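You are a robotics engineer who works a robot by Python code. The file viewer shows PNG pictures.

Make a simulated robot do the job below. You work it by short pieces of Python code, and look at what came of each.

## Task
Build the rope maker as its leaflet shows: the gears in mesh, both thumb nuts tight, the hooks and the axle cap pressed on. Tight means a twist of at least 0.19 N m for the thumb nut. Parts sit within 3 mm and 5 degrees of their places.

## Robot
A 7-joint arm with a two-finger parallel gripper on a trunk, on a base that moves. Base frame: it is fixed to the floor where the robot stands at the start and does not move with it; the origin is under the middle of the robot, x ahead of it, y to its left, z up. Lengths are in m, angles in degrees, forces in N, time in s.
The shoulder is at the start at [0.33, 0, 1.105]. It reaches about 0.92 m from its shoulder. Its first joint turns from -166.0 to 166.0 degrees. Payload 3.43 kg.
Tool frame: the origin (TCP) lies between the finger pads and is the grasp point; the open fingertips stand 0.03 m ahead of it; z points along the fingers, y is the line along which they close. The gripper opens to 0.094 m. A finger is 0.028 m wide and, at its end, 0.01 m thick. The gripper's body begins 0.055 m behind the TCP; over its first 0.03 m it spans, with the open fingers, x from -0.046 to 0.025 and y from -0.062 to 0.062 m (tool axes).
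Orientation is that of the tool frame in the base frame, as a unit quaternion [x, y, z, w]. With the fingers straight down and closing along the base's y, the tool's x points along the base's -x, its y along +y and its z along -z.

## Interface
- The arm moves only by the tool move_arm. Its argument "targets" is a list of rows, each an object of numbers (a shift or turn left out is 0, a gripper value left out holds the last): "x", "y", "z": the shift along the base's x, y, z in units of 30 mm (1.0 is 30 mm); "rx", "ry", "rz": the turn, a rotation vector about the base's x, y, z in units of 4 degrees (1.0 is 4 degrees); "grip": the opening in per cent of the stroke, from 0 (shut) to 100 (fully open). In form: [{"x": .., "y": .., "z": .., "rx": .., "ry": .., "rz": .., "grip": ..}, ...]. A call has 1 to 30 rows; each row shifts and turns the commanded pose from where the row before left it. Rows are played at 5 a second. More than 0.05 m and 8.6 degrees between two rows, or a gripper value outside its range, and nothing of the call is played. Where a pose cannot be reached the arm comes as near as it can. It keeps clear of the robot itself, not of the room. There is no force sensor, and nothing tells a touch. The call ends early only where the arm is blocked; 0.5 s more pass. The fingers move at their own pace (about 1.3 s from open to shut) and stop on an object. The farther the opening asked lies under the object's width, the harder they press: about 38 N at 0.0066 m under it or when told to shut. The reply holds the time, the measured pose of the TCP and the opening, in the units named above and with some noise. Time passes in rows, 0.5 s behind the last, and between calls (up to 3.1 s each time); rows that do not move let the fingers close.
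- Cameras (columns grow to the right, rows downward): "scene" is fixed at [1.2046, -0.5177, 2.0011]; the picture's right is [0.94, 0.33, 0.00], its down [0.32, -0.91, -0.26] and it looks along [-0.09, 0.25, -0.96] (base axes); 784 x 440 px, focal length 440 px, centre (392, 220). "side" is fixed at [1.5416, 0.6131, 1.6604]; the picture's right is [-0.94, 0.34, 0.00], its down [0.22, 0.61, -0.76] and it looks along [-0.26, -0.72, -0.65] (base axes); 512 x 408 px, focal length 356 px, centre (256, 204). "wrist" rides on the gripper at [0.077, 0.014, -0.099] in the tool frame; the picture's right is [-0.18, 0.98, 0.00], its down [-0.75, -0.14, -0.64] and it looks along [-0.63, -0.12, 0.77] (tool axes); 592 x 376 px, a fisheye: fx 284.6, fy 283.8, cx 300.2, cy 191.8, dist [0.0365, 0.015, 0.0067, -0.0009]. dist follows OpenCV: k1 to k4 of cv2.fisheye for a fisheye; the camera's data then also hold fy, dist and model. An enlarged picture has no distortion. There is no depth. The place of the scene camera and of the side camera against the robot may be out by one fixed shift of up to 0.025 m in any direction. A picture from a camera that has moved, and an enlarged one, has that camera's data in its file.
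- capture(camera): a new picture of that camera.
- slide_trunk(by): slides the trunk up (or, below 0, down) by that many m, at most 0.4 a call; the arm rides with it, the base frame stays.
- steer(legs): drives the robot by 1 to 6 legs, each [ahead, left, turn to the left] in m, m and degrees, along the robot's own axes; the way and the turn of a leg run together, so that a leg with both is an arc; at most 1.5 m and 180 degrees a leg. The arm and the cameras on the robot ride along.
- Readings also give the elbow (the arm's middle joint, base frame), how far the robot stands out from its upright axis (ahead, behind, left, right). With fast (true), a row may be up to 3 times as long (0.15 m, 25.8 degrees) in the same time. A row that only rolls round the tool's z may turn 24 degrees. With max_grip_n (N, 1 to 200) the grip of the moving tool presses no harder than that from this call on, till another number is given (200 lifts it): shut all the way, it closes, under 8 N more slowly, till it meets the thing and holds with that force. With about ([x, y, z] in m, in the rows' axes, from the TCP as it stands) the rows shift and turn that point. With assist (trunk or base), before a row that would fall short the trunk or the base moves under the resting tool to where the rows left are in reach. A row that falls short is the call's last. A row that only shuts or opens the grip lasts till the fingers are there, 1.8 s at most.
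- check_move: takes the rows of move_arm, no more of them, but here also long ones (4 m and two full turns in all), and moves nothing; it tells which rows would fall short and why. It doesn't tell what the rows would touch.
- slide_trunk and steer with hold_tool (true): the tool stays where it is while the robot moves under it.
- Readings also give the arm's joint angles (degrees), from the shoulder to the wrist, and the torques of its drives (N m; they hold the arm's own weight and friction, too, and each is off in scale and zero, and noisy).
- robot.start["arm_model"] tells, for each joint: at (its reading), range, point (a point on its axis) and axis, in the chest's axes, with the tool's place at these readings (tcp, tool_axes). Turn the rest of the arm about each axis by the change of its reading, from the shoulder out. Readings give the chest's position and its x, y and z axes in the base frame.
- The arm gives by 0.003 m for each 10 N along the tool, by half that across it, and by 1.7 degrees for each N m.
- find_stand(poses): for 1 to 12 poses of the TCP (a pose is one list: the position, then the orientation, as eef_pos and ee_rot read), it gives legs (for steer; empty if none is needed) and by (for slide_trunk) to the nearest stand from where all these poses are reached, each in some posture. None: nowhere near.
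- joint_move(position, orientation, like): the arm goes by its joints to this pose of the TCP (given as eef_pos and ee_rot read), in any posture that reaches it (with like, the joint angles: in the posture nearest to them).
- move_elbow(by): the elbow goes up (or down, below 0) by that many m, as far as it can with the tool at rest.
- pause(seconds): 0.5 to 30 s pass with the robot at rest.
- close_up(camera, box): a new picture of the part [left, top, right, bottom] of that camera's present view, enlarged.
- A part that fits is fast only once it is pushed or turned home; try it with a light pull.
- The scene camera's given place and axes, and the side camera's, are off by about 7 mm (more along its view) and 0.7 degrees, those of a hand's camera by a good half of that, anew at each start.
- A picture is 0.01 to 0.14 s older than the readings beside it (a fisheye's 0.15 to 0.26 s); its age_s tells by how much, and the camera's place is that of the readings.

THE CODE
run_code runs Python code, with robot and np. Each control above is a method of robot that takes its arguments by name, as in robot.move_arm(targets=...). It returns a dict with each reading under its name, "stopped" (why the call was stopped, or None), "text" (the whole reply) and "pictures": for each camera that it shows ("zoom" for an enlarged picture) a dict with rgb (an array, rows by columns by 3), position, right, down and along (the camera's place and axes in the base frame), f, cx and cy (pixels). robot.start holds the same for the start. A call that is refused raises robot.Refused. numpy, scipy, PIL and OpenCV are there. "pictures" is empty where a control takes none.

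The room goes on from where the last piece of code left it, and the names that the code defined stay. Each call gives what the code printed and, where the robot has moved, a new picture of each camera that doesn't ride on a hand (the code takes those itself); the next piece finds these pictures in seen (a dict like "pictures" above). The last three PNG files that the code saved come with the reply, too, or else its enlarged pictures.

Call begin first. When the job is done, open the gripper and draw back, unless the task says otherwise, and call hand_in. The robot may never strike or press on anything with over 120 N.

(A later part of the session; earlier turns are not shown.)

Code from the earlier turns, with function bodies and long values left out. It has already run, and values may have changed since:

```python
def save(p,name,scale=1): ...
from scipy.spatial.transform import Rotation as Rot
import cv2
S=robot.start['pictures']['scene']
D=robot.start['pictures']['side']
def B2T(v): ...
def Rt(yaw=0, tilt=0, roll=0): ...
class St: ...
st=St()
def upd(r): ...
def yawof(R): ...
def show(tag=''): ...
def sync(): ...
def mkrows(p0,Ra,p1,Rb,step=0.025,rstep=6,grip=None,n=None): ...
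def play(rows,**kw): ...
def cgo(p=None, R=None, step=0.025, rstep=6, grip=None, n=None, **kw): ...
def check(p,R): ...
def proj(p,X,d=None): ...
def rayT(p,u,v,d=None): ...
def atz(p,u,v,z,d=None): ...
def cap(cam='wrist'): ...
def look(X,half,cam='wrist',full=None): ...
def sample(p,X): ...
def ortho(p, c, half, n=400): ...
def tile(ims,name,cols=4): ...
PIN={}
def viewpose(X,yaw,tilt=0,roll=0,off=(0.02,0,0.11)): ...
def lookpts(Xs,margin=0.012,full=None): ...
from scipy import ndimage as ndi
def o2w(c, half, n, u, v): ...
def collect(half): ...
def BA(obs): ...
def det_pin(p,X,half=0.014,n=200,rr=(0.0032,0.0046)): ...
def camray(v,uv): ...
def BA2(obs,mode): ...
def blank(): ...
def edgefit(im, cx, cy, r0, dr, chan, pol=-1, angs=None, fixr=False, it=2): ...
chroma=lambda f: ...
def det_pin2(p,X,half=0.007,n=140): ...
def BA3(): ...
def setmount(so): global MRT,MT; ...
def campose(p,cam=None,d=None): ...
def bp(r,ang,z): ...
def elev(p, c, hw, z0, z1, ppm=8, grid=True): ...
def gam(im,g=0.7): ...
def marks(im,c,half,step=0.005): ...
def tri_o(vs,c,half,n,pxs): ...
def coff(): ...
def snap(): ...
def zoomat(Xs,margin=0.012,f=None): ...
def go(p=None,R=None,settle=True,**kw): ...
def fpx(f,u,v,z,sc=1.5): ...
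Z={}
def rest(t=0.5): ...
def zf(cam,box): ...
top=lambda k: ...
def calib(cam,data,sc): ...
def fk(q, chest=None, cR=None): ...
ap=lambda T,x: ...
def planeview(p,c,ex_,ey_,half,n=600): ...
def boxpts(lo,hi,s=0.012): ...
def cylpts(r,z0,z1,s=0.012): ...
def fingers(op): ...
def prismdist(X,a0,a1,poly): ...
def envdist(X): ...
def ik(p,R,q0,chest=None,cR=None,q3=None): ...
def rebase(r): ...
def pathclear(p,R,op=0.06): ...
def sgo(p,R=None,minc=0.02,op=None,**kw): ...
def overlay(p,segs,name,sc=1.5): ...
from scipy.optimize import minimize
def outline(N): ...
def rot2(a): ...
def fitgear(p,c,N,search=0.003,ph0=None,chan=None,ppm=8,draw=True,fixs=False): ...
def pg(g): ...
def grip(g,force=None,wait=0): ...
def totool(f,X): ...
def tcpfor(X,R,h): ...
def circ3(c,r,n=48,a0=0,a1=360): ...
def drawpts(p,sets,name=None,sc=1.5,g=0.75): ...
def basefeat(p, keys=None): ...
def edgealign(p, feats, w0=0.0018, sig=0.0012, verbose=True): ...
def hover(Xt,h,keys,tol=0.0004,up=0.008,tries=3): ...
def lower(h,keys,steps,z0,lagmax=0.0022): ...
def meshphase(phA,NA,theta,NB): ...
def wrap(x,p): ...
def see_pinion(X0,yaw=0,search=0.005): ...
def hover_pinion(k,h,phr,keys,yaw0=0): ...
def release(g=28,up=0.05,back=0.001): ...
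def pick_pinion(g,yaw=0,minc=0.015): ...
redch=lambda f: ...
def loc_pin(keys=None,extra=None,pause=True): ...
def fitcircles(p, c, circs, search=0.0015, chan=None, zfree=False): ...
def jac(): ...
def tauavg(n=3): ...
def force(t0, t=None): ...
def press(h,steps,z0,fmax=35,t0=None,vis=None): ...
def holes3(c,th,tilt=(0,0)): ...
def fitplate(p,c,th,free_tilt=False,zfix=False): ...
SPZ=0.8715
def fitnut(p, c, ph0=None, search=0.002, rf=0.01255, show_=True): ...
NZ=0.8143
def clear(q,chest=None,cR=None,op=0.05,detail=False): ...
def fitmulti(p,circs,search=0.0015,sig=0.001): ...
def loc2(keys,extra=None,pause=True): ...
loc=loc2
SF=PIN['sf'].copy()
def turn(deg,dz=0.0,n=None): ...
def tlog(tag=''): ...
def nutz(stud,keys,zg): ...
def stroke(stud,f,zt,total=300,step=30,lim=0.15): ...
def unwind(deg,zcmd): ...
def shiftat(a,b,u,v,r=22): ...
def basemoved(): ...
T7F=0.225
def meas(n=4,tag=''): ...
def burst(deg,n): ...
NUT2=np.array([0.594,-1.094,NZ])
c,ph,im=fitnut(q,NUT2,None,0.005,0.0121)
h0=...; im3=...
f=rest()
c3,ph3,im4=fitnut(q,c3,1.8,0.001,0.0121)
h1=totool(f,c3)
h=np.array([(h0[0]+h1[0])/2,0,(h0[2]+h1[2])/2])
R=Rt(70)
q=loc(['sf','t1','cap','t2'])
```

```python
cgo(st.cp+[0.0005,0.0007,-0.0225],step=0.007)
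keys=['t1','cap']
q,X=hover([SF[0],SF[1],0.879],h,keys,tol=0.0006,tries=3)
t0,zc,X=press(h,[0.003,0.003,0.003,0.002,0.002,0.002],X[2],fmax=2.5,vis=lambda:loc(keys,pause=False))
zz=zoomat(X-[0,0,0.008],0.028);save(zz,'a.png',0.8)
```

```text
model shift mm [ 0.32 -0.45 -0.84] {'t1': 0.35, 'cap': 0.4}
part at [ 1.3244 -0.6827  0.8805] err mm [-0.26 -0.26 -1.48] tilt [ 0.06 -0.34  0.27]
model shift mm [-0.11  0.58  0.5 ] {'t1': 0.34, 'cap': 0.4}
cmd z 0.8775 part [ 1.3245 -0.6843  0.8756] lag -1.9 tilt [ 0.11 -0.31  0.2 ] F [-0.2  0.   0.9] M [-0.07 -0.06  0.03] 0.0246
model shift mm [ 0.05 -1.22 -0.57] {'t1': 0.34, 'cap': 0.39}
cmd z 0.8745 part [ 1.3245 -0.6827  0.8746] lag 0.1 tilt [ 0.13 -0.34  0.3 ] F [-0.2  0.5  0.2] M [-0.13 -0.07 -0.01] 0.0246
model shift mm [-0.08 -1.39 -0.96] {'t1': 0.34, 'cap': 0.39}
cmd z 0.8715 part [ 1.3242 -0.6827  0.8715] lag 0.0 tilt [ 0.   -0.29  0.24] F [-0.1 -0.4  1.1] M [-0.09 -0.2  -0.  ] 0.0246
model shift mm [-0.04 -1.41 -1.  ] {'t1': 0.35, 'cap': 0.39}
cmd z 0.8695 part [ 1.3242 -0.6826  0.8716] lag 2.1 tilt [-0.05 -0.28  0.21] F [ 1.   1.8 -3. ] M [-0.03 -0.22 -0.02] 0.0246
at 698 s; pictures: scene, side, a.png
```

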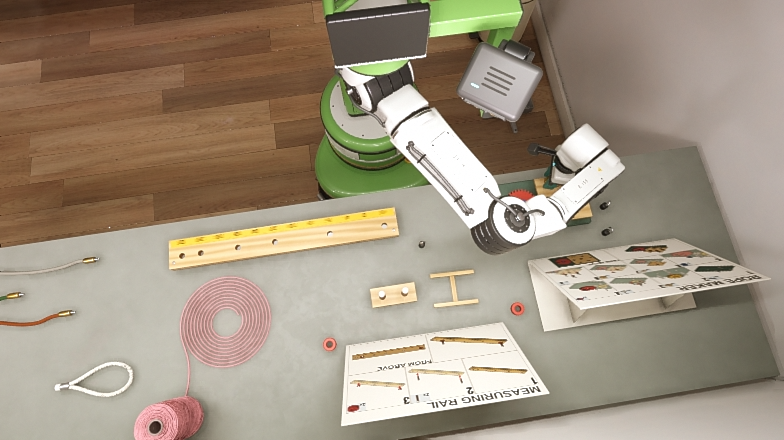

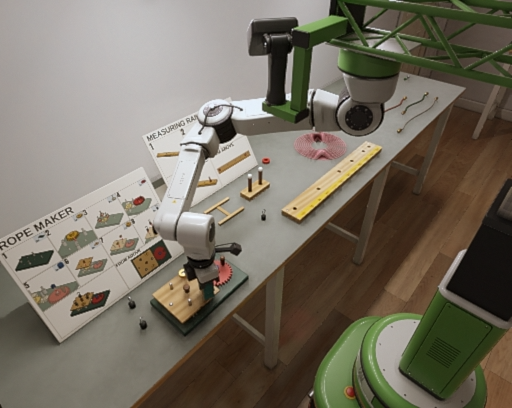

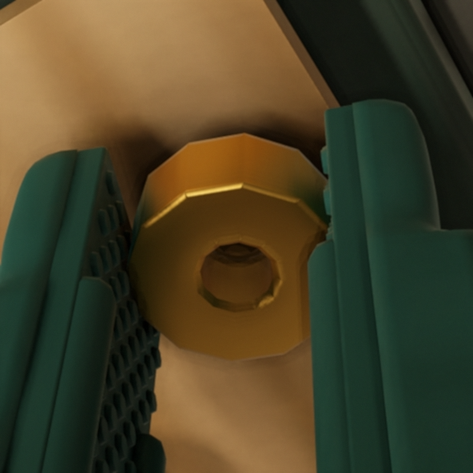

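```python
def spin(deg,rate=15):
    n=int(np.ceil(abs(deg)/rate));R=Rot.from_euler('z',-deg,degrees=True).as_matrix()@st.cR
    play([dict(rz=-deg/n/4)]*n);st.cR=R
def stroke2(total,step=30,lim=0.12):
    done=0;log_=[];hit=False;acc=0
    while done<total-1e-6:
        spin(step);done+=step;acc+=step;t7=st.tau[6]-T7F
        log_.append(round(float(t7),2))
        if len(log_)>=2 and min(log_[-2:])>lim*0.7 and max(log_[-2:])>lim: hit=True;break
        if acc>=90: cgo(st.cp-[0,0,0.00125*acc/360]);acc=0
    print('turned',done,log_,'q7',st.q[6],'z',st.p[2]);return done,hit
def regrasp(stud,f,zt):
    e=np.r_[stud[:2],zt+h[2]]-f['meas'];e[:2]*=0.5;print('corr',np.round(e*1000,1));cgo(st.cp+e);grip(0,200,2);st.contact=True;cgo(st.cp-[0,0,0.0008])
cgo(st.cp+[-0.0002,-0.0003,0])
done,hit=stroke2(270);unwind(300,st.cp[2]+0.002);zt,ph,im,f=nutz(SF,keys,0.869);print(st.q,st.elbow);ims=[im]
for i in range(2):
    regrasp(SF,f,0.8682-0.00104*i);done,hit=stroke2(300)
    if hit: break
    unwind(done,st.cp[2]+0.0008);zt,ph,im,f=nutz(SF,keys,zt-0.001);ims.append(im)
tile(ims,'a.png')
```

```text
turned 270 [0.02, 0.05, 0.06, 0.02, 0.04, 0.02, 0.04, 0.02, 0.01] q7 132.0 z 0.8882999999999999
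model shift mm [-0.24  0.36  0.94] {'t1': 0.37, 'cap': 0.39}
nut [ 1.3237 -0.6834  0.869 ] ph 10.8 score 0.61
nut top z 0.8684 side offset 0.43 flats vs hand 0.7 tcp-stud [ 0.32 -1.15] tcp z 0.8878
[ -26.9   82.8 -110.5   91.3  -98.2   69.6 -159.1] [ 1.0724 -0.8656  1.2104]
corr [-0.2  0.9 -1.4]
turned 300 [0.05, -0.05, 0.06, -0.01, 0.14, -0.02, 0.06, 0.06, 0.1, -0.04] q7 131.2 z 0.8853999999999999
model shift mm [-0.02  0.37  0.63] {'t1': 0.35, 'cap': 0.39}
nut [ 1.3242 -0.6834  0.8674] ph 11.5 score 0.61
nut top z 0.8676 side offset 0.44 flats vs hand 1.3 tcp-stud [-0.32  0.59] tcp z 0.8853
corr [ 0.1 -0.4  0.9]
turned 300 [0.06, -0.04, -0.07, 0.01, -0.05, -0.02, -0.02, -0.04, -0.02, 0.04] q7 132.1 z 0.8853999999999999
model shift mm [-0.07  0.07  0.43] {'t1': 0.36, 'cap': 0.38}
nut [ 1.3233 -0.684   0.8666] ph 11.8 score 0.54
nut top z 0.8654 side offset 1.07 flats vs hand 1.4 tcp-stud [-0.07  0.11] tcp z 0.8858
at 748 s; pictures: scene, side, a.png
```

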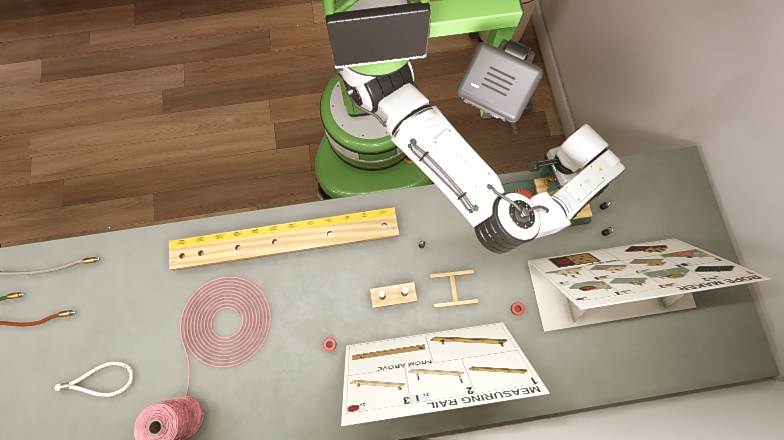

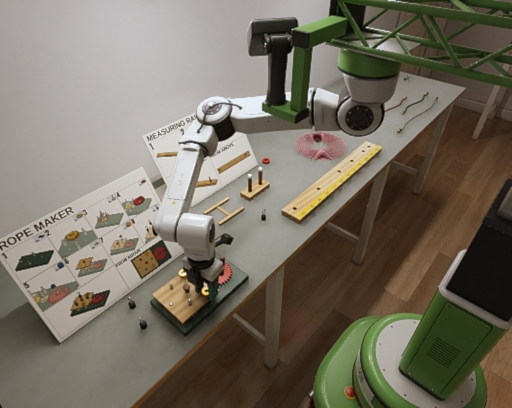

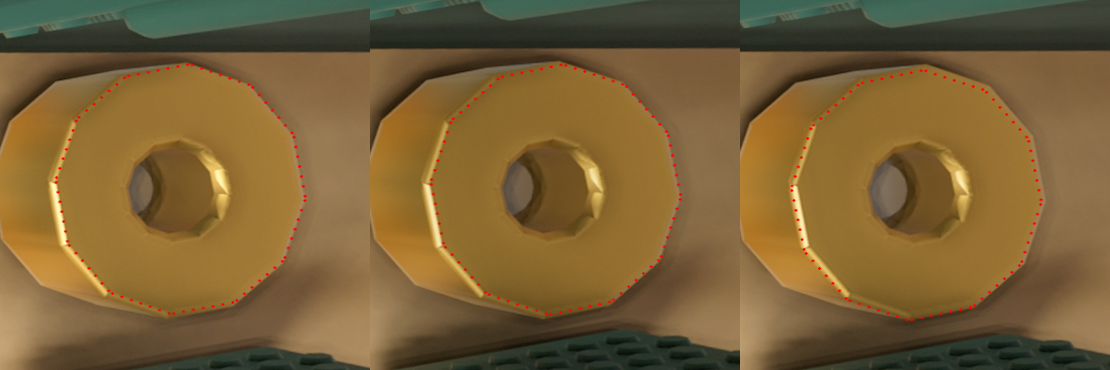

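```python
ims=[];tot=870
for i in range(3):
    regrasp(SF,f,max(0.8691-0.00125*tot/360,0.864));done,hit=stroke2(300);tot+=done
    unwind(done,st.cp[2]+0.0008);zt,ph,im,f=nutz(SF,keys,max(0.8691-0.00125*tot/360,0.864));ims.append(im)
    if hit: break
print(tot,hit,st.q);tile(ims,'a.png');z2=basemoved()
```

```text
corr [ 0.   0.2 -0.9]
turned 300 [0.04, 0.08, 0.01, -0.05, 0.07, 0.06, 0.04, 0.02, 0.11, 0.07] q7 132.1 z 0.8839999999999999
model shift mm [-0.17  0.22  0.47] {'t1': 0.36, 'cap': 0.39}
nut [ 1.3244 -0.6835  0.865 ] ph 10.9 score 0.61
nut top z 0.8654 side offset 0.48 flats vs hand 0.7 tcp-stud [-0.03  0.34] tcp z 0.8840
corr [ 0.1 -0.2 -0.2]
turned 300 [0.02, -0.01, 0.01, 0.04, 0.01, -0.04, 0.06, 0.02, 0.1, 0.01] q7 131.7 z 0.8843999999999999
model shift mm [-0.1   0.04  0.32] {'t1': 0.35, 'cap': 0.39}
nut [ 1.3244 -0.6836  0.864 ] ph 17.9 score 0.59
nut top z 0.8644 side offset 0.57 flats vs hand 7.7 tcp-stud [-0.26  0.2 ] tcp z 0.8826
corr [0.3 0.1 0.6]
turned 60 [0.14, 0.34] q7 -100.4 z 0.8843999999999999
model shift mm [-0.45  0.29  0.47] {'t1': 0.35, 'cap': 0.38}
nut [ 1.3245 -0.6835  0.864 ] ph 0.6 score 0.57
nut top z 0.8645 side offset 0.48 flats vs hand -9.7 tcp-stud [ 0.55 -0.13] tcp z 0.8835
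1530 True [ -27.5   82.5 -111.5   90.5  -98.1   68.7 -159.4]
corner (330, 32) (array([-0.38,  0.59]), 0.43)
corner (480, 138) (array([-0.14, -0.09]), 1.0)
corner (48, 254) (array([-0.46, -0.47]), 0.97)
corner (198, 385) (array([0.78, 1.39]), 0.82)
at 789 s; pictures: scene, side, a.png
```

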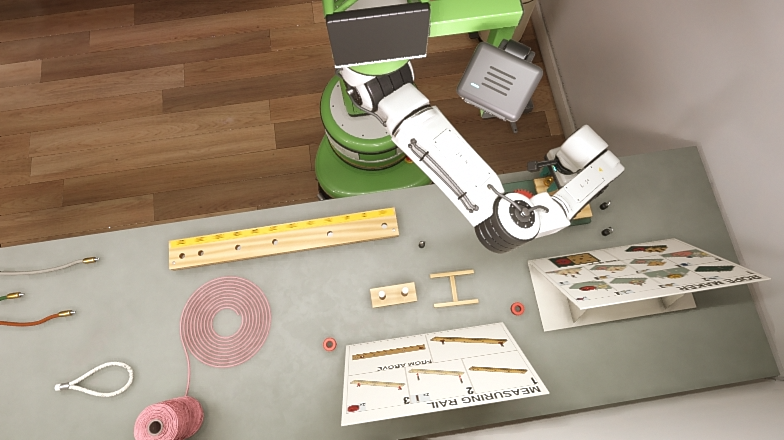

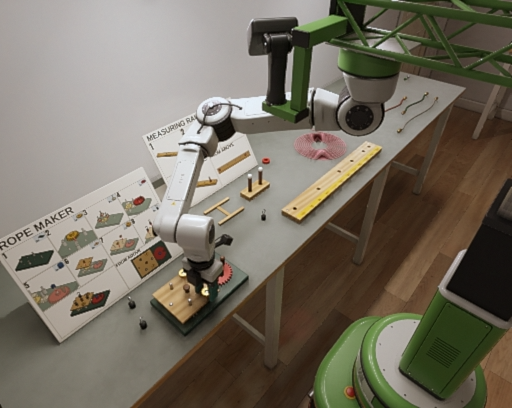

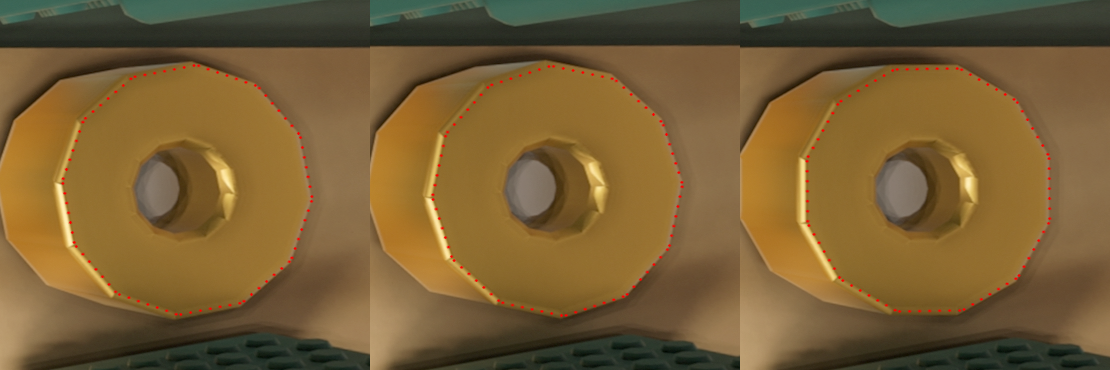

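```python
ims=[im];php=ph
for i in range(3):
    grip(0,200,2);st.contact=True
    tt=[burst(20,1) for k in range(5)];print('mean',np.mean(tt))
    unwind(100,st.cp[2]);zt,ph,im,f=nutz(SF,keys,0.864);ims.append(im);print('turned (mod 30) %.1f'%((php-ph+3)%30-3));php=ph
tile(ims,'a.png');z2=basemoved()
```

```text
burst 20: t7 0.19 lag 0.77 q7 -139.6 0.0245
burst 20: t7 0.34 lag 0.62 q7 -120.0 0.0251
burst 20: t7 0.20 lag 0.79 q7 -100.3 0.0245
burst 20: t7 0.19 lag 0.55 q7 -80.2 0.0246
burst 20: t7 0.11 lag 0.33 q7 -60.4 0.0245
mean 0.207
model shift mm [-0.07  0.42  0.66] {'t1': 0.37, 'cap': 0.39}
nut [ 1.3243 -0.6835  0.864 ] ph 7.4 score 0.60
nut top z 0.8643 side offset 0.50 flats vs hand -2.8 tcp-stud [0.52 0.11] tcp z 0.8834
turned (mod 30) 23.2
burst 20: t7 0.30 lag 0.66 q7 -139.6 0.0246
burst 20: t7 0.21 lag 0.74 q7 -119.8 0.0245
burst 20: t7 0.12 lag 0.34 q7 -100.0 0.0247
burst 20: t7 0.20 lag 0.19 q7 -79.9 0.0247
burst 20: t7 0.21 lag 0.43 q7 -60.5 0.025
mean 0.211
model shift mm [-0.15  0.6   0.78] {'t1': 0.38, 'cap': 0.39}
nut [ 1.3243 -0.6836  0.864 ] ph 3.2 score 0.59
nut top z 0.8643 side offset 0.58 flats vs hand -7.2 tcp-stud [ 0.4  -0.28] tcp z 0.8838
turned (mod 30) 4.2
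burst 20: t7 0.12 lag 0.66 q7 -139.7 0.0247
burst 20: t7 0.28 lag 0.74 q7 -119.9 0.0247
burst 20: t7 0.18 lag 0.34 q7 -99.3 0.0246
burst 20: t7 0.20 lag 0.70 q7 -80.3 0.0242
burst 20: t7 0.19 lag 0.69 q7 -60.6 0.0246
mean 0.19499999999999998
model shift mm [-0.03  0.96  0.64] {'t1': 0.37, 'cap': 0.39}
nut [ 1.3243 -0.6835  0.864 ] ph 0.1 score 0.61
nut top z 0.8644 side offset 0.49 flats vs hand -10.1 tcp-stud [ 0.41 -0.4 ] tcp z 0.8833
turned (mod 30) 3.1
corner (330, 32) (array([-0.38,  0.61]), 0.43)
corner (480, 138) (array([-0.12, -0.06]), 1.0)
corner (48, 254) (array([-0.48, -0.48]), 0.97)
corner (198, 385) (array([0.79, 1.37]), 0.81)
at 814 s; pictures: scene, side, a.png
```

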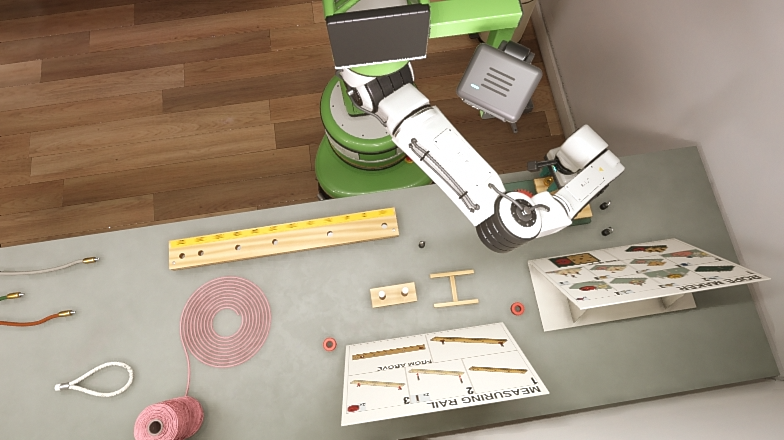

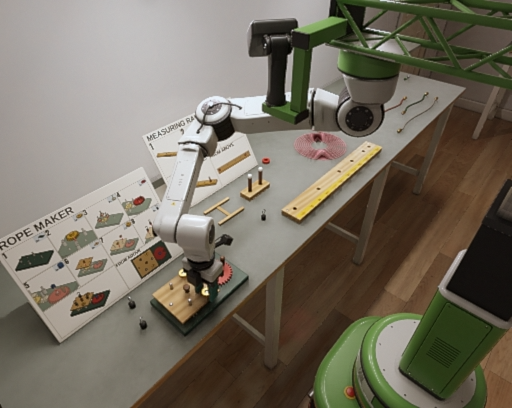

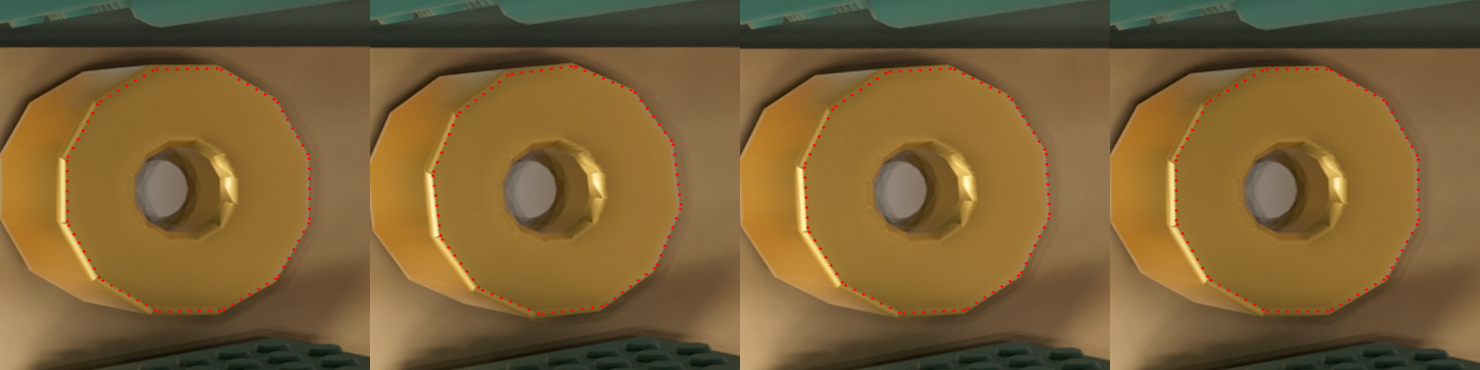

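```python
grip(0,200,2);st.contact=True
tt=[burst(60,3) for k in range(4)];print('mean',np.mean(tt))
unwind(240,st.cp[2]);zt,ph,im,f=nutz(SF,keys,0.864);print('turned (mod 30) %.1f'%((php-ph+3)%30-3));php=ph
cgo(st.cp+[0,0,0.07],step=0.012);sgo([1.25,-0.72,0.98],Rt(0),rstep=8)
rebase(robot.steer(legs=[[-0.11,0.15,0]]));st.cR=Rt(yawof(st.R))
zl=zf('side',[105,238,170,290]);zl2=zf('side',[140,205,180,245]);zl3=zf('side',[50,280,120,335])
def rect_leaf(p,c,half,n=500):
    up=np.array([0,-0.153,0.262]);up/=np.linalg.norm(up);return planeview(p,c,[-1,0,0],up,half,n)
def onleaf(p,u,v):
    o,d=rayT(p,u,v);nrm=np.array([0,0.262,0.153]);t=(np.array([1.4,-0.882,0.8])-o)@nrm/(d@nrm);return o+d*t
tile([rect_leaf(zl,onleaf(D,148,262),0.08),rect_leaf(zl2,onleaf(D,154,229),0.055),rect_leaf(zl3,onleaf(D,88,303),0.08)],'a.png')
```

```text
burst 60: t7 0.12 lag 0.68 q7 -99.9 0.0248
burst 60: t7 0.15 lag 0.53 q7 -40.7 0.0244
burst 60: t7 0.33 lag 0.92 q7 17.8 0.0244
burst 60: t7 0.15 lag 0.57 q7 76.2 0.0247
mean 0.18750000000000003
model shift mm [-0.05 -0.51 -0.87] {'t1': 0.36, 'cap': 0.41}
nut [ 1.3253 -0.6822  0.864 ] ph 28.1 score 0.49
nut top z 0.8656 side offset 0.82 flats vs hand -12.2 tcp-stud [0.7  0.55] tcp z 0.8847
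turned (mod 30) 2.1
 t 832.2 p [ 1.4001 -0.6121  0.9797] yaw 0.43 z-ax [-0.001   0.0017 -1.    ] open 0.0377 q [ -12.8   91.6 -105.1  108.7  -93.4   75.3  -58.8] stopped None
chest [ 1.0268 -0.4468  1.2707] elbow [ 1.1471 -0.7984  1.2707] [-0.466, 0.144] [0.9607, 0.3863, -61.9]
at 832 s; pictures: scene, side, a.png
```

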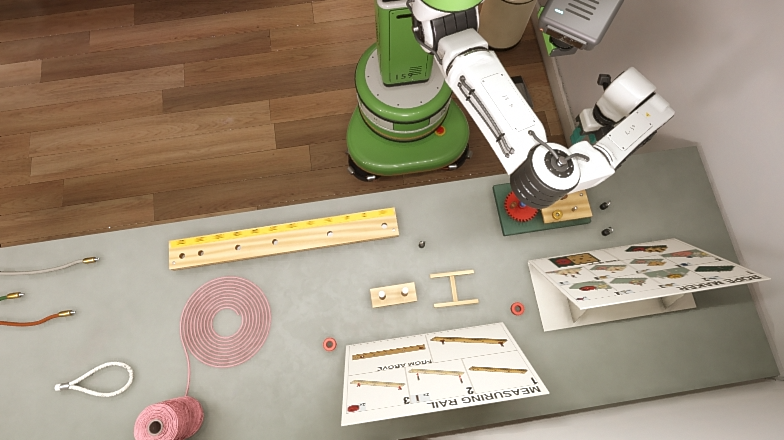

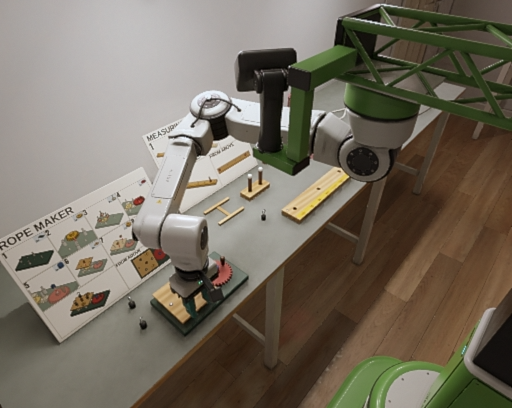

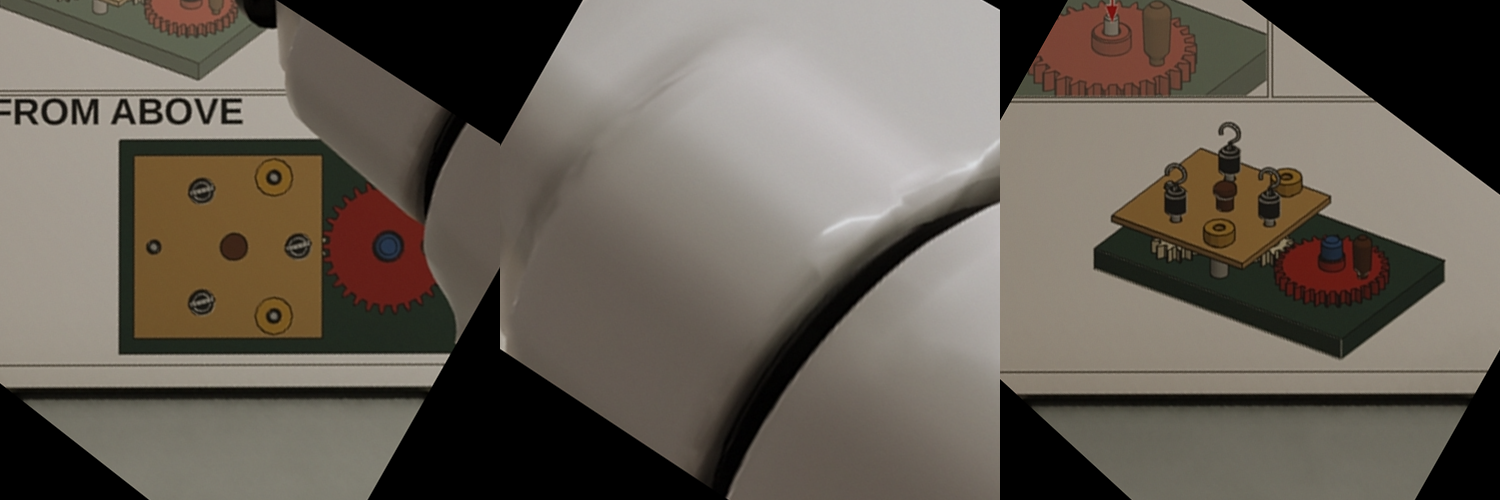

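```python
HK2=np.array([1.487,-0.761,0.82]);HK3=np.array([1.471,-0.836,0.82])
sgo([1.48,-0.75,0.97],Rt(0),grip=70);rest();sgo([1.48,-0.80,0.925]);f=rest();show();print(clear(st.q,op=st.open,detail=True))
Z['h2a']=zoomat(HK2,0.03);Z['h3a']=zoomat(HK3,0.03)
sgo([1.47,-0.79,0.925],Rt(-80),rstep=8);f=rest();show();print(clear(st.q,op=st.open,detail=True))
Z['h2b']=zoomat(HK2,0.03);Z['h3b']=zoomat(HK3,0.03)
tile([gam(marks(ortho(Z[k],X,0.03,480),None,0.03)) for k,X in (('h2a',HK2),('h2b',HK2),('h3a',HK3),('h3b',HK3))],'a.png',2)
```

```text
t 836.8 p [ 1.4797 -0.7989  0.9247] yaw 0.02 z-ax [-0.0038  0.0024 -1.    ] open 0.0657 q [ -16.3   84.4 -105.8   66.7  -88.9   73.5  -96.6] stopped None
{'hand-L1': 0.107, 'fore-L1': 0.13, 'elb-L1': 0.149, 'elb-table': 0.19}
 t 839.7 p [ 1.4708 -0.7892  0.9242] yaw -79.95 z-ax [ 0.0006  0.0039 -1.    ] open 0.0657 q [ -14.8   85.1 -106.6   70.5  -89.    72.8  -14.3] stopped None
{'hand-L1': 0.084, 'fore-L1': 0.138, 'elb-L1': 0.151, 'elb-table': 0.193}
at 840 s; pictures: scene, side, a.png
```

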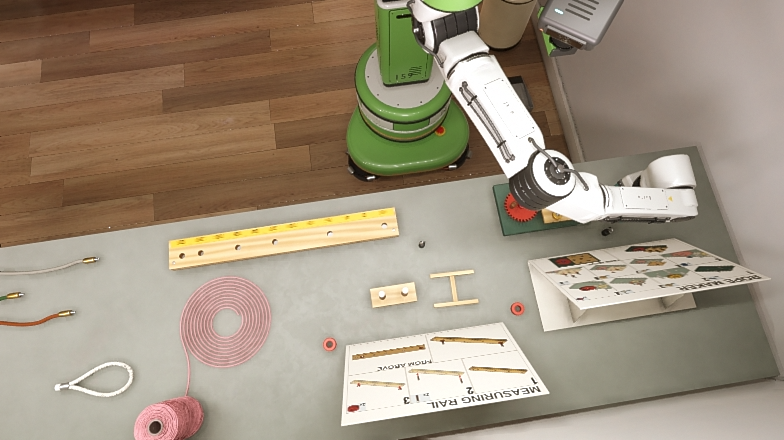

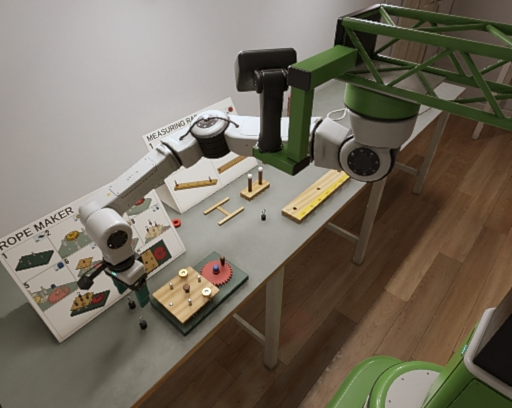

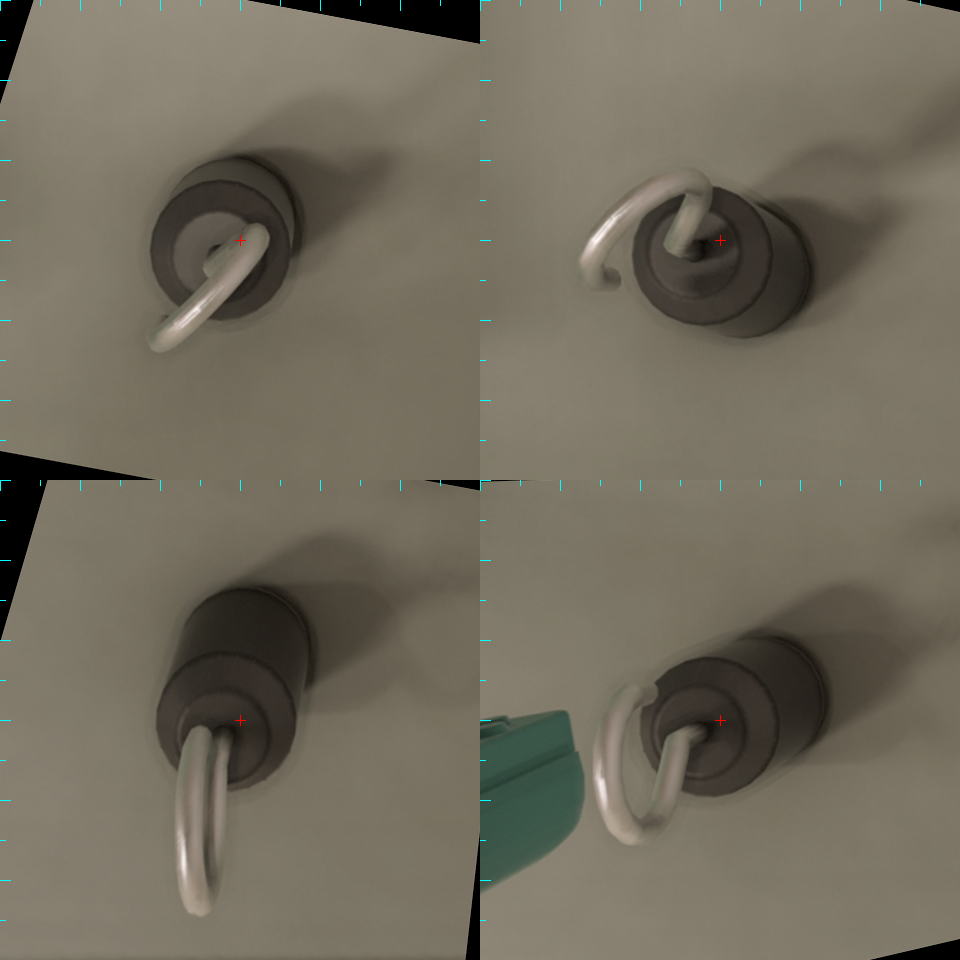

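```python
out={}
for nm,X,ks,pp in [('h2',HK2,('h2a','h2b'),dict(sh=[(221,250),(223,255)],top=[(217,255),(215,253)],tip=[(165,322),(133,279)])),('h3',HK3,('h3a','h3b'),dict(sh=[(226,242),(230,246)],top=[(224,253),(221,251)],tip=[(201,255),(170,213)]))]:
    for k,px in pp.items():
        x,res=tri_o([Z[i] for i in ks],X,0.03,480,px);out[nm,k]=x;print(nm,k,x,res)
    d=out[nm,'tip']-out[nm,'sh'];print(np.degrees(np.arctan2(d[1],d[0])),np.hypot(*d[:2]))
def ringpts(c,psi,zc=0.8355,Rr=0.0085):
    t=np.radians(np.linspace(-15,235,40));u=np.array([np.cos(np.radians(psi)),np.sin(np.radians(psi)),0])
    return np.array([c[0],c[1],zc])+Rr*np.cos(t)[:,None]*u+Rr*np.sin(t)[:,None]*np.array([0,0,1.])
def fitring(ps,cs,psi0,zc0=0.8355,Rr0=0.0085,span=12):
    Gs=[]
    for p in ps:
        B=cv2.GaussianBlur(np.log(p['rgb'].astype(np.float32)+15),(0,0),1.5)[...,0];Gs.append((cv2.Sobel(B,cv2.CV_32F,1,0)/8,cv2.Sobel(B,cv2.CV_32F,0,1)/8))
    def cost(x):
        s=0
        for p,c,(gx,gy) in zip(ps,cs,Gs):
            X=ringpts(c,x[0],x[1]/1000,x[2]/1000);o=campose(p)[0];T=np.gradient(X,axis=0);Nn=np.cross(T,X-o);Nn/=np.linalg.norm(Nn,axis=1)[:,None];uv=proj(p,X)
            for sg in (-1,1):
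                u=proj(p,X+sg*Nn*0.0015);n=u-uv;n/=np.linalg.norm(n,axis=1)[:,None];u=(u-0.5).T[::-1]
                s+=np.tanh(np.abs(ndi.map_coordinates(gx,u,order=1)*n[:,0]+ndi.map_coordinates(gy,u,order=1)*n[:,1])/0.03).mean()
        return -s/len(ps)/2
    g=sorted((cost([a,z,r]),a,z,r) for a in psi0+np.arange(-span,span+1,3.) for z in zc0*1000+np.arange(-3,3.1,1) for r in Rr0*1000+np.arange(-1,1.1,0.5))
    x=np.array(g[0][1:]);r=minimize(cost,x,method='Nelder-Mead',options=dict(initial_simplex=np.vstack([x,x+np.diag([2,.4,.3])])));print('ring psi,zc,R',np.round(r.x,1),'score %.2f'%-r.fun);return r.x
HSZ=0.8145
hookc=[(0,0.0088,-180,180),(0.0035,0.0055,-180,180),(-0.0145,0.0088,-70,70)]
ims=[];RING={}
for nm,ks in (('h2',('h2a','h2b')),('h3',('h3a','h3b'))):
    d=out[nm,'tip']-out[nm,'sh'];cs=[]
    for k in ks:
        c,sc,X=fitcircles(Z[k],np.r_[out[nm,'sh'][:2],HSZ],hookc);print(k,c,sc);cs.append(c);Z[k]['X']=X
    x=fitring([Z[k] for k in ks],cs,np.degrees(np.arctan2(d[1],d[0])));RING[nm]=(np.mean(cs,0),x)
    for k,c in zip(ks,cs): ims.append(drawpts(Z[k],[(Z[k]['X'],(255,0,0)),(ringpts(c,x[0],x[1]/1000,x[2]/1000),(0,0,255))],None,0.8,0.6))
tile(ims,'a.png',2)
```

```text
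h2 sh [ 1.4845 -0.7626  0.8186] [0.08 0.08]
h2 top [ 1.4842 -0.7627  0.8208] [0.03 0.03]
h2 tip [ 1.479  -0.7677  0.8336] [0.05 0.05]
-136.9080198268211 0.007472513710129636
h3 sh [ 1.4691 -0.8371  0.8185] [0.05 0.05]
h3 top [ 1.4691 -0.8371  0.8209] [0.07 0.07]
h3 tip [ 1.4682 -0.8301  0.8332] [0.04 0.04]
96.8978174998482 0.007031918274499255
h2a [ 1.4842 -0.7634  0.8145] 0.6939713261637561
h2b [ 1.4831 -0.7622  0.8145] 0.6686714464774297
ring psi,zc,R [-134.   833.8    7.5] score 0.70
h3a [ 1.4688 -0.8384  0.8145] 0.4489614851161834
h3b [ 1.4675 -0.838   0.8145] 0.6307208622872087
ring psi,zc,R [ 96.7 836.5   7.3] score 0.64
at 840 s; pictures: a.png
```

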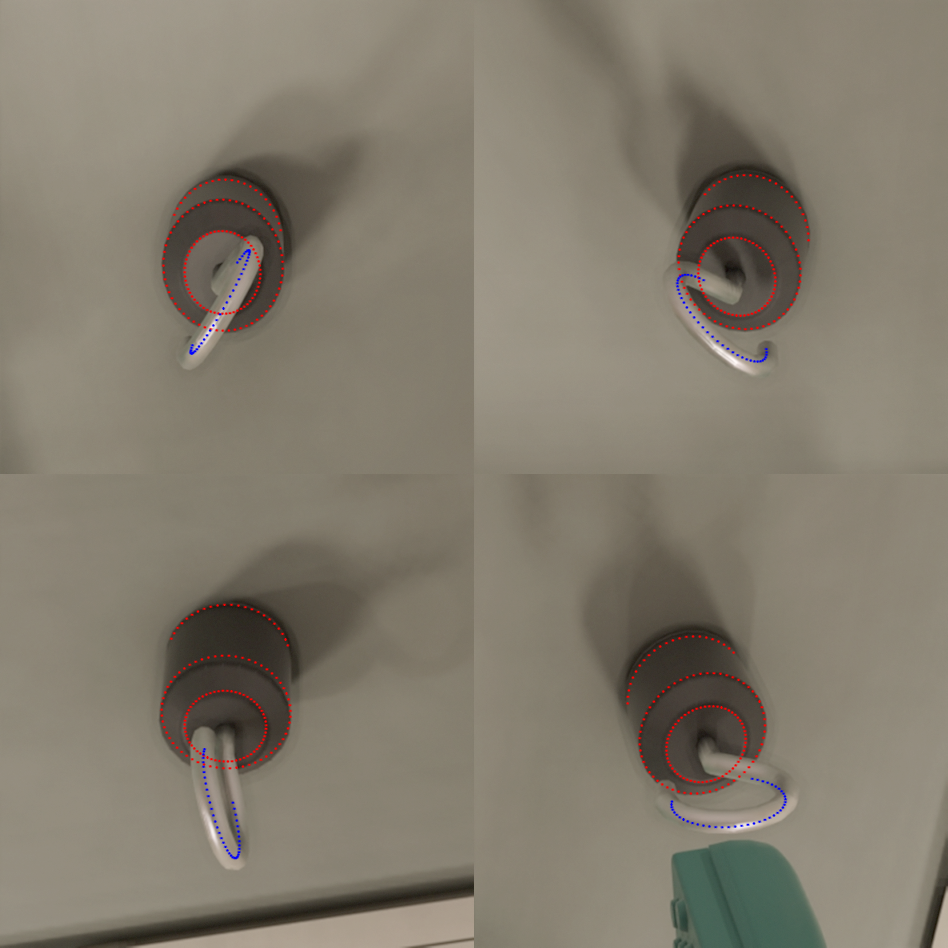

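```python
HSZ=0.8185
hookc=[(0,0.0087,-180,180),(0.0024,0.0053,-180,180),(-0.0187,0.0087,-70,70)]
hookc_in=[(0,0.0087,-60,60),(0.0024,0.0053,-180,180),(-0.0187,0.0087,-50,50)]
def goyaw(yaw_to,yaw_from,p=None):
    n=int(np.ceil(abs(yaw_to-yaw_from)/75));p0=st.cp+coff();p=p0 if p is None else np.array(p)
    for i in range(1,n+1): sgo(p0+(p-p0)*i/n,Rt(yaw_from+(yaw_to-yaw_from)*i/n),rstep=8)
def pick_hook(c,psi,yaw):
    R=Rt(yaw);c=np.r_[c[:2],HSZ]
    sgo([c[0],c[1],0.89],R,grip=36);f=rest();q=zoomat(c+[0,0,0.005],0.028);c,sc,X=fitcircles(q,c,hookc);x=fitring([q],[c],psi,0.838,0.0078,6);print(c,sc)
    sgo([c[0],c[1],0.8335],R,step=0.012);f=rest();q=zoomat(c+[0,0,0.005],0.028);c,sc,X=fitcircles(q,c,hookc);h0=totool(f,c);print('open',h0*1000,sc,f['tp']);im0=drawpts(q,[(X,(255,0,0))],None,0.8,0.6)
    if abs(h0[1])>0.001:
        cgo(st.cp+np.r_[(c-f['tp'])[:2],0.004]);cgo(st.cp-[0,0,0.004]);f=rest();q=zoomat(c+[0,0,0.005],0.028);c,sc,X=fitcircles(q,c,hookc);h0=totool(f,c);print('open',h0*1000,sc,f['tp'])
    grip(0,200,2);f=rest();q=zoomat(c+[0,0,0.005],0.028);c,sc,X=fitcircles(q,c,hookc_in,0.001);h1=totool(f,c);print('closed',h1*1000,sc,st.open)
    h=np.array([(h0[0]+h1[0])/2,0,(h0[2]+h1[2])/2])
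    cgo(st.cp+[0,0,0.03],step=0.01);f=rest();X=f['tp']+f['tR']@h;q=zoomat(X+[0,0,0.005],0.028);c,sc,Y=fitcircles(q,X,hookc_in,0.001);print('lifted',totool(f,c)*1000,sc)
    x=fitring([q],[c],psi,0.838+c[2]-HSZ,0.0078,6)
    im1=drawpts(q,[(Y,(255,0,0)),(ringpts(c,x[0],x[1]/1000,x[2]/1000),(0,0,255))],None,0.8,0.6)
    return h,[im0,im1]
HK2=out['h2','sh'].copy();HK3=out['h3','sh'].copy()
sgo([1.48,-0.76,0.95]);goyaw(-225,-80);show()
h,ims=pick_hook(HK2,-135,-225);print(h);tile(ims,'a.png')
```

```text
t 845.0 p [ 1.4818 -0.7599  0.9499] yaw 134.94 z-ax [ 0.0023 -0.0017 -1.    ] open 0.0657 q [ -16.3   89.6 -107.    75.4  -86.1   73.3  136.2] stopped None
ring psi,zc,R [-135.9  835.9    8.2] score 0.85
[ 1.4829 -0.7631  0.8185] 0.5988477396089865
open [ 0.1228  0.0182 15.185 ] 0.5041930052136632 [ 1.483  -0.7629  0.8337]
closed [ 0.018   0.0369 14.9891] 0.4909609123608852 0.0169
lifted [ 0.2401  0.1139 15.0864] 0.4445055030633413
ring psi,zc,R [-135.7  868.2    6.8] score 0.91
[0.0001 0.     0.0151]
at 852 s; pictures: scene, side, a.png
```

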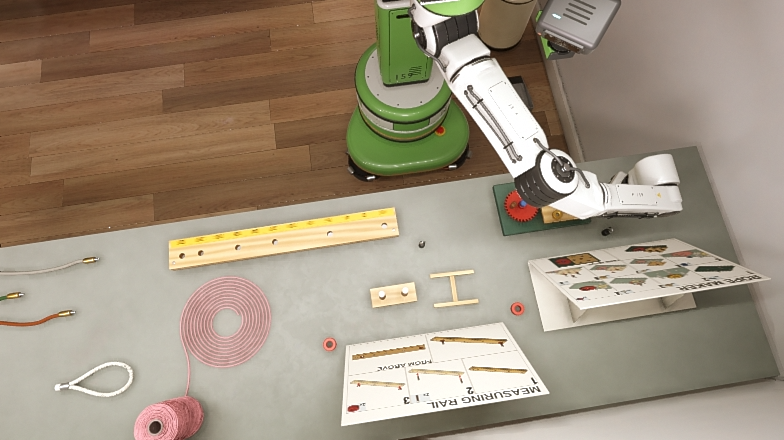

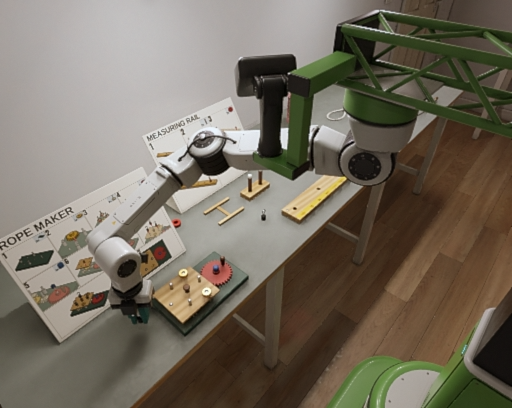

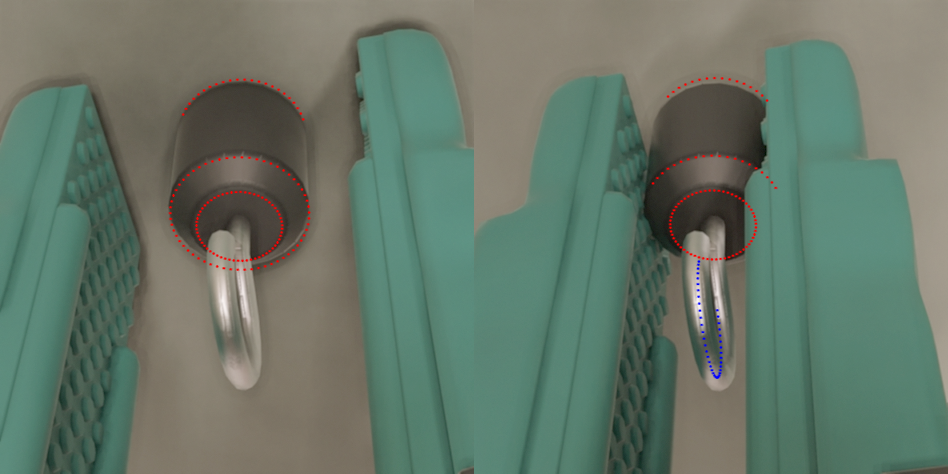

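```python
h=np.array([-0.0005,0,0.0160]);HL=0.0177;HY=-74.6;R=Rt(HY)
sgo([1.483,-0.763,0.975]);goyaw(HY,-225,[1.42,-0.76,0.975]);rest()
def high_hover(k,keys):
    P=PIN[k];sgo(tcpfor([P[0],P[1],0.935],R,h),R);rest();sgo(tcpfor([P[0],P[1],0.914],R,h),R,step=0.008)
    q=loc(keys,extra=[np.r_[P[:2],0.9]]);X=q['tp']+q['tR']@h
    zz=zoomat(np.r_[P[:2],SPZ+0.004],0.016);t,Y=fitmulti(zz,[('t',np.r_[P[:2],SPZ],0.0024,-180,180),('t',np.r_[P[:2],SPZ-0.0015],0.004,-180,180)],sig=0.0004)
    top=np.r_[P[:2],SPZ]+t;print('spindle top vs pin',np.round(t*1000,2),'hook',X,'err',np.round((top-X)[:2]*1000,2))
    return X,top,[drawpts(q,[(q['X'],(255,0,0))],None,1),drawpts(zz,[(Y+t,(255,0,0))],None,1)]
keys=['t2','sr','t1','t3','cap']
X,top,ims=high_hover('p3',keys);tile(ims,'a.png')
```

```text
model shift mm [-0.24  0.15  0.44] {'t2': 0.49, 'sr': 0.69, 't1': 0.02, 't3': 0.77, 'cap': 0.05}
model shift mm [ 0.19  0.23 -0.2 ] {'t': 0.44}
spindle top vs pin [ 0.19  0.23 -0.2 ] hook [ 1.3755 -0.7709  0.9138] err [-0.13  1.03]
at 862 s; pictures: scene, side, a.png
```

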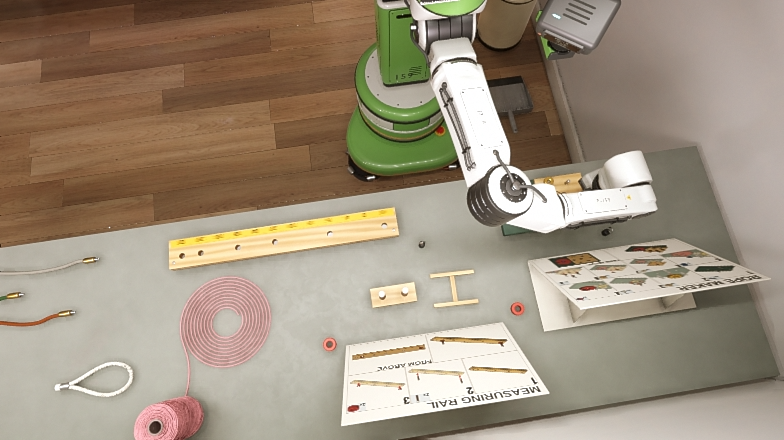

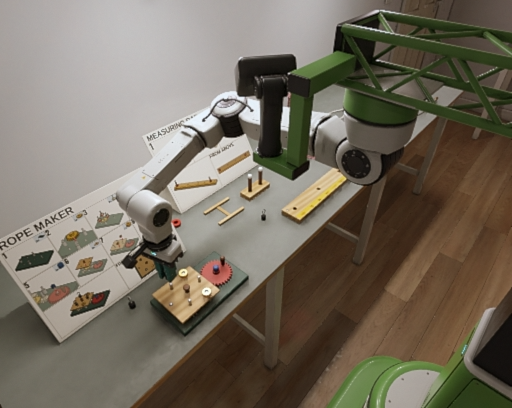

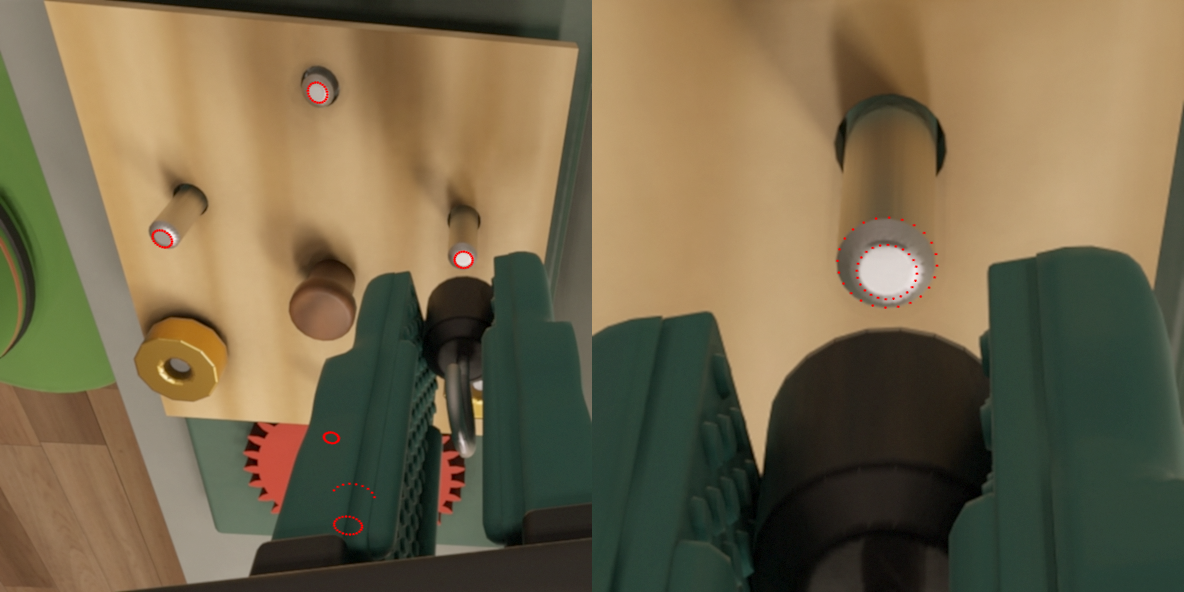

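```python
def put_hook(X,top,keys):
    e=top-X;cgo(st.cp+[e[0],e[1],0.8935-X[2]],step=0.007)
    q,X=hover([top[0],top[1],0.8935],h,keys,tol=0.0006,tries=3)
    t0,zc,X=press(h,[0.004,0.003,0.003,0.003,0.003,0.002,0.002,0.002],X[2],fmax=4,vis=lambda:loc(keys,pause=False))
    return t0,zc,X
keys=['t2','sr']
t0,zc,X=put_hook(X,top,keys)
zz=zoomat(X-[0,0,0.008],0.028);save(zz,'a.png',0.8)
```

```text
model shift mm [-0.61  0.14  0.66] {'t2': 0.44, 'sr': 0.58}
part at [ 1.3759 -0.7691  0.8932] err mm [-0.55 -0.76  0.29] tilt [0.1  0.17 0.  ]
model shift mm [-0.92 -0.06  0.7 ] {'t2': 0.44, 'sr': 0.56}
part at [ 1.3761 -0.7697  0.8938] err mm [-0.72 -0.23 -0.25] tilt [0.16 0.2  0.02]
model shift mm [-0.4  -0.57  0.51] {'t2': 0.42, 'sr': 0.57}
part at [ 1.3749 -0.7699  0.8935] err mm [0.46 0.01 0.  ] tilt [ 0.13  0.16 -0.12]
model shift mm [-0.29 -0.7   0.52] {'t2': 0.44, 'sr': 0.54}
cmd z 0.8895 part [ 1.375  -0.7704  0.8898] lag 0.3 tilt [ 0.16  0.11 -0.09] F [-0.4  0.4 -0.7] M [-0.02 -0.03 -0.  ] 0.0169
model shift mm [ 0.38  0.35 -0.25] {'t2': 0.44, 'sr': 0.52}
cmd z 0.8865 part [ 1.3746 -0.77    0.8866] lag 0.1 tilt [ 0.16  0.11 -0.1 ] F [-0.8  0.2 -1.1] M [ 0.03 -0.11 -0.01] 0.0169
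model shift mm [-0.25 -0.88  1.02] {'t2': 0.45, 'sr': 0.5}
cmd z 0.8835 part [ 1.3749 -0.7704  0.8832] lag -0.3 tilt [ 0.17  0.12 -0.07] F [-0.6  0.4 -0.2] M [-0.06 -0.08 -0.02] 0.0169
model shift mm [-0.28 -0.64  0.28] {'t2': 0.45, 'sr': 0.47}
cmd z 0.8805 part [ 1.3751 -0.7704  0.8811] lag 0.6 tilt [ 0.04  0.16 -0.03] F [-0.4  0.5  0.7] M [-0.14 -0.08  0.07] 0.0169
model shift mm [-0.45 -1.52  0.14] {'t2': 0.46, 'sr': 0.44}
cmd z 0.8775 part [ 1.3752 -0.7707  0.8779] lag 0.4 tilt [ 0.07  0.14 -0.  ] F [-0.7  0.5  0.3] M [-0.1  -0.09 -0.  ] 0.0169
model shift mm [-0.   -0.65  0.75] {'t2': 0.46, 'sr': 0.44}
cmd z 0.8755 part [ 1.3755 -0.77    0.8756] lag 0.1 tilt [0.14 0.1  0.03] F [-0.6  0.3  0.3] M [-0.03 -0.09 -0.  ] 0.0169
model shift mm [-0.04 -0.62  0.75] {'t2': 0.46, 'sr': 0.44}
cmd z 0.8735 part [ 1.3753 -0.7701  0.876 ] lag 2.5 tilt [0.16 0.12 0.02] F [ 0.9 -0.  -7. ] M [-0.05 -0.12  0.07] 0.0169
at 880 s; pictures: scene, side, a.png
```

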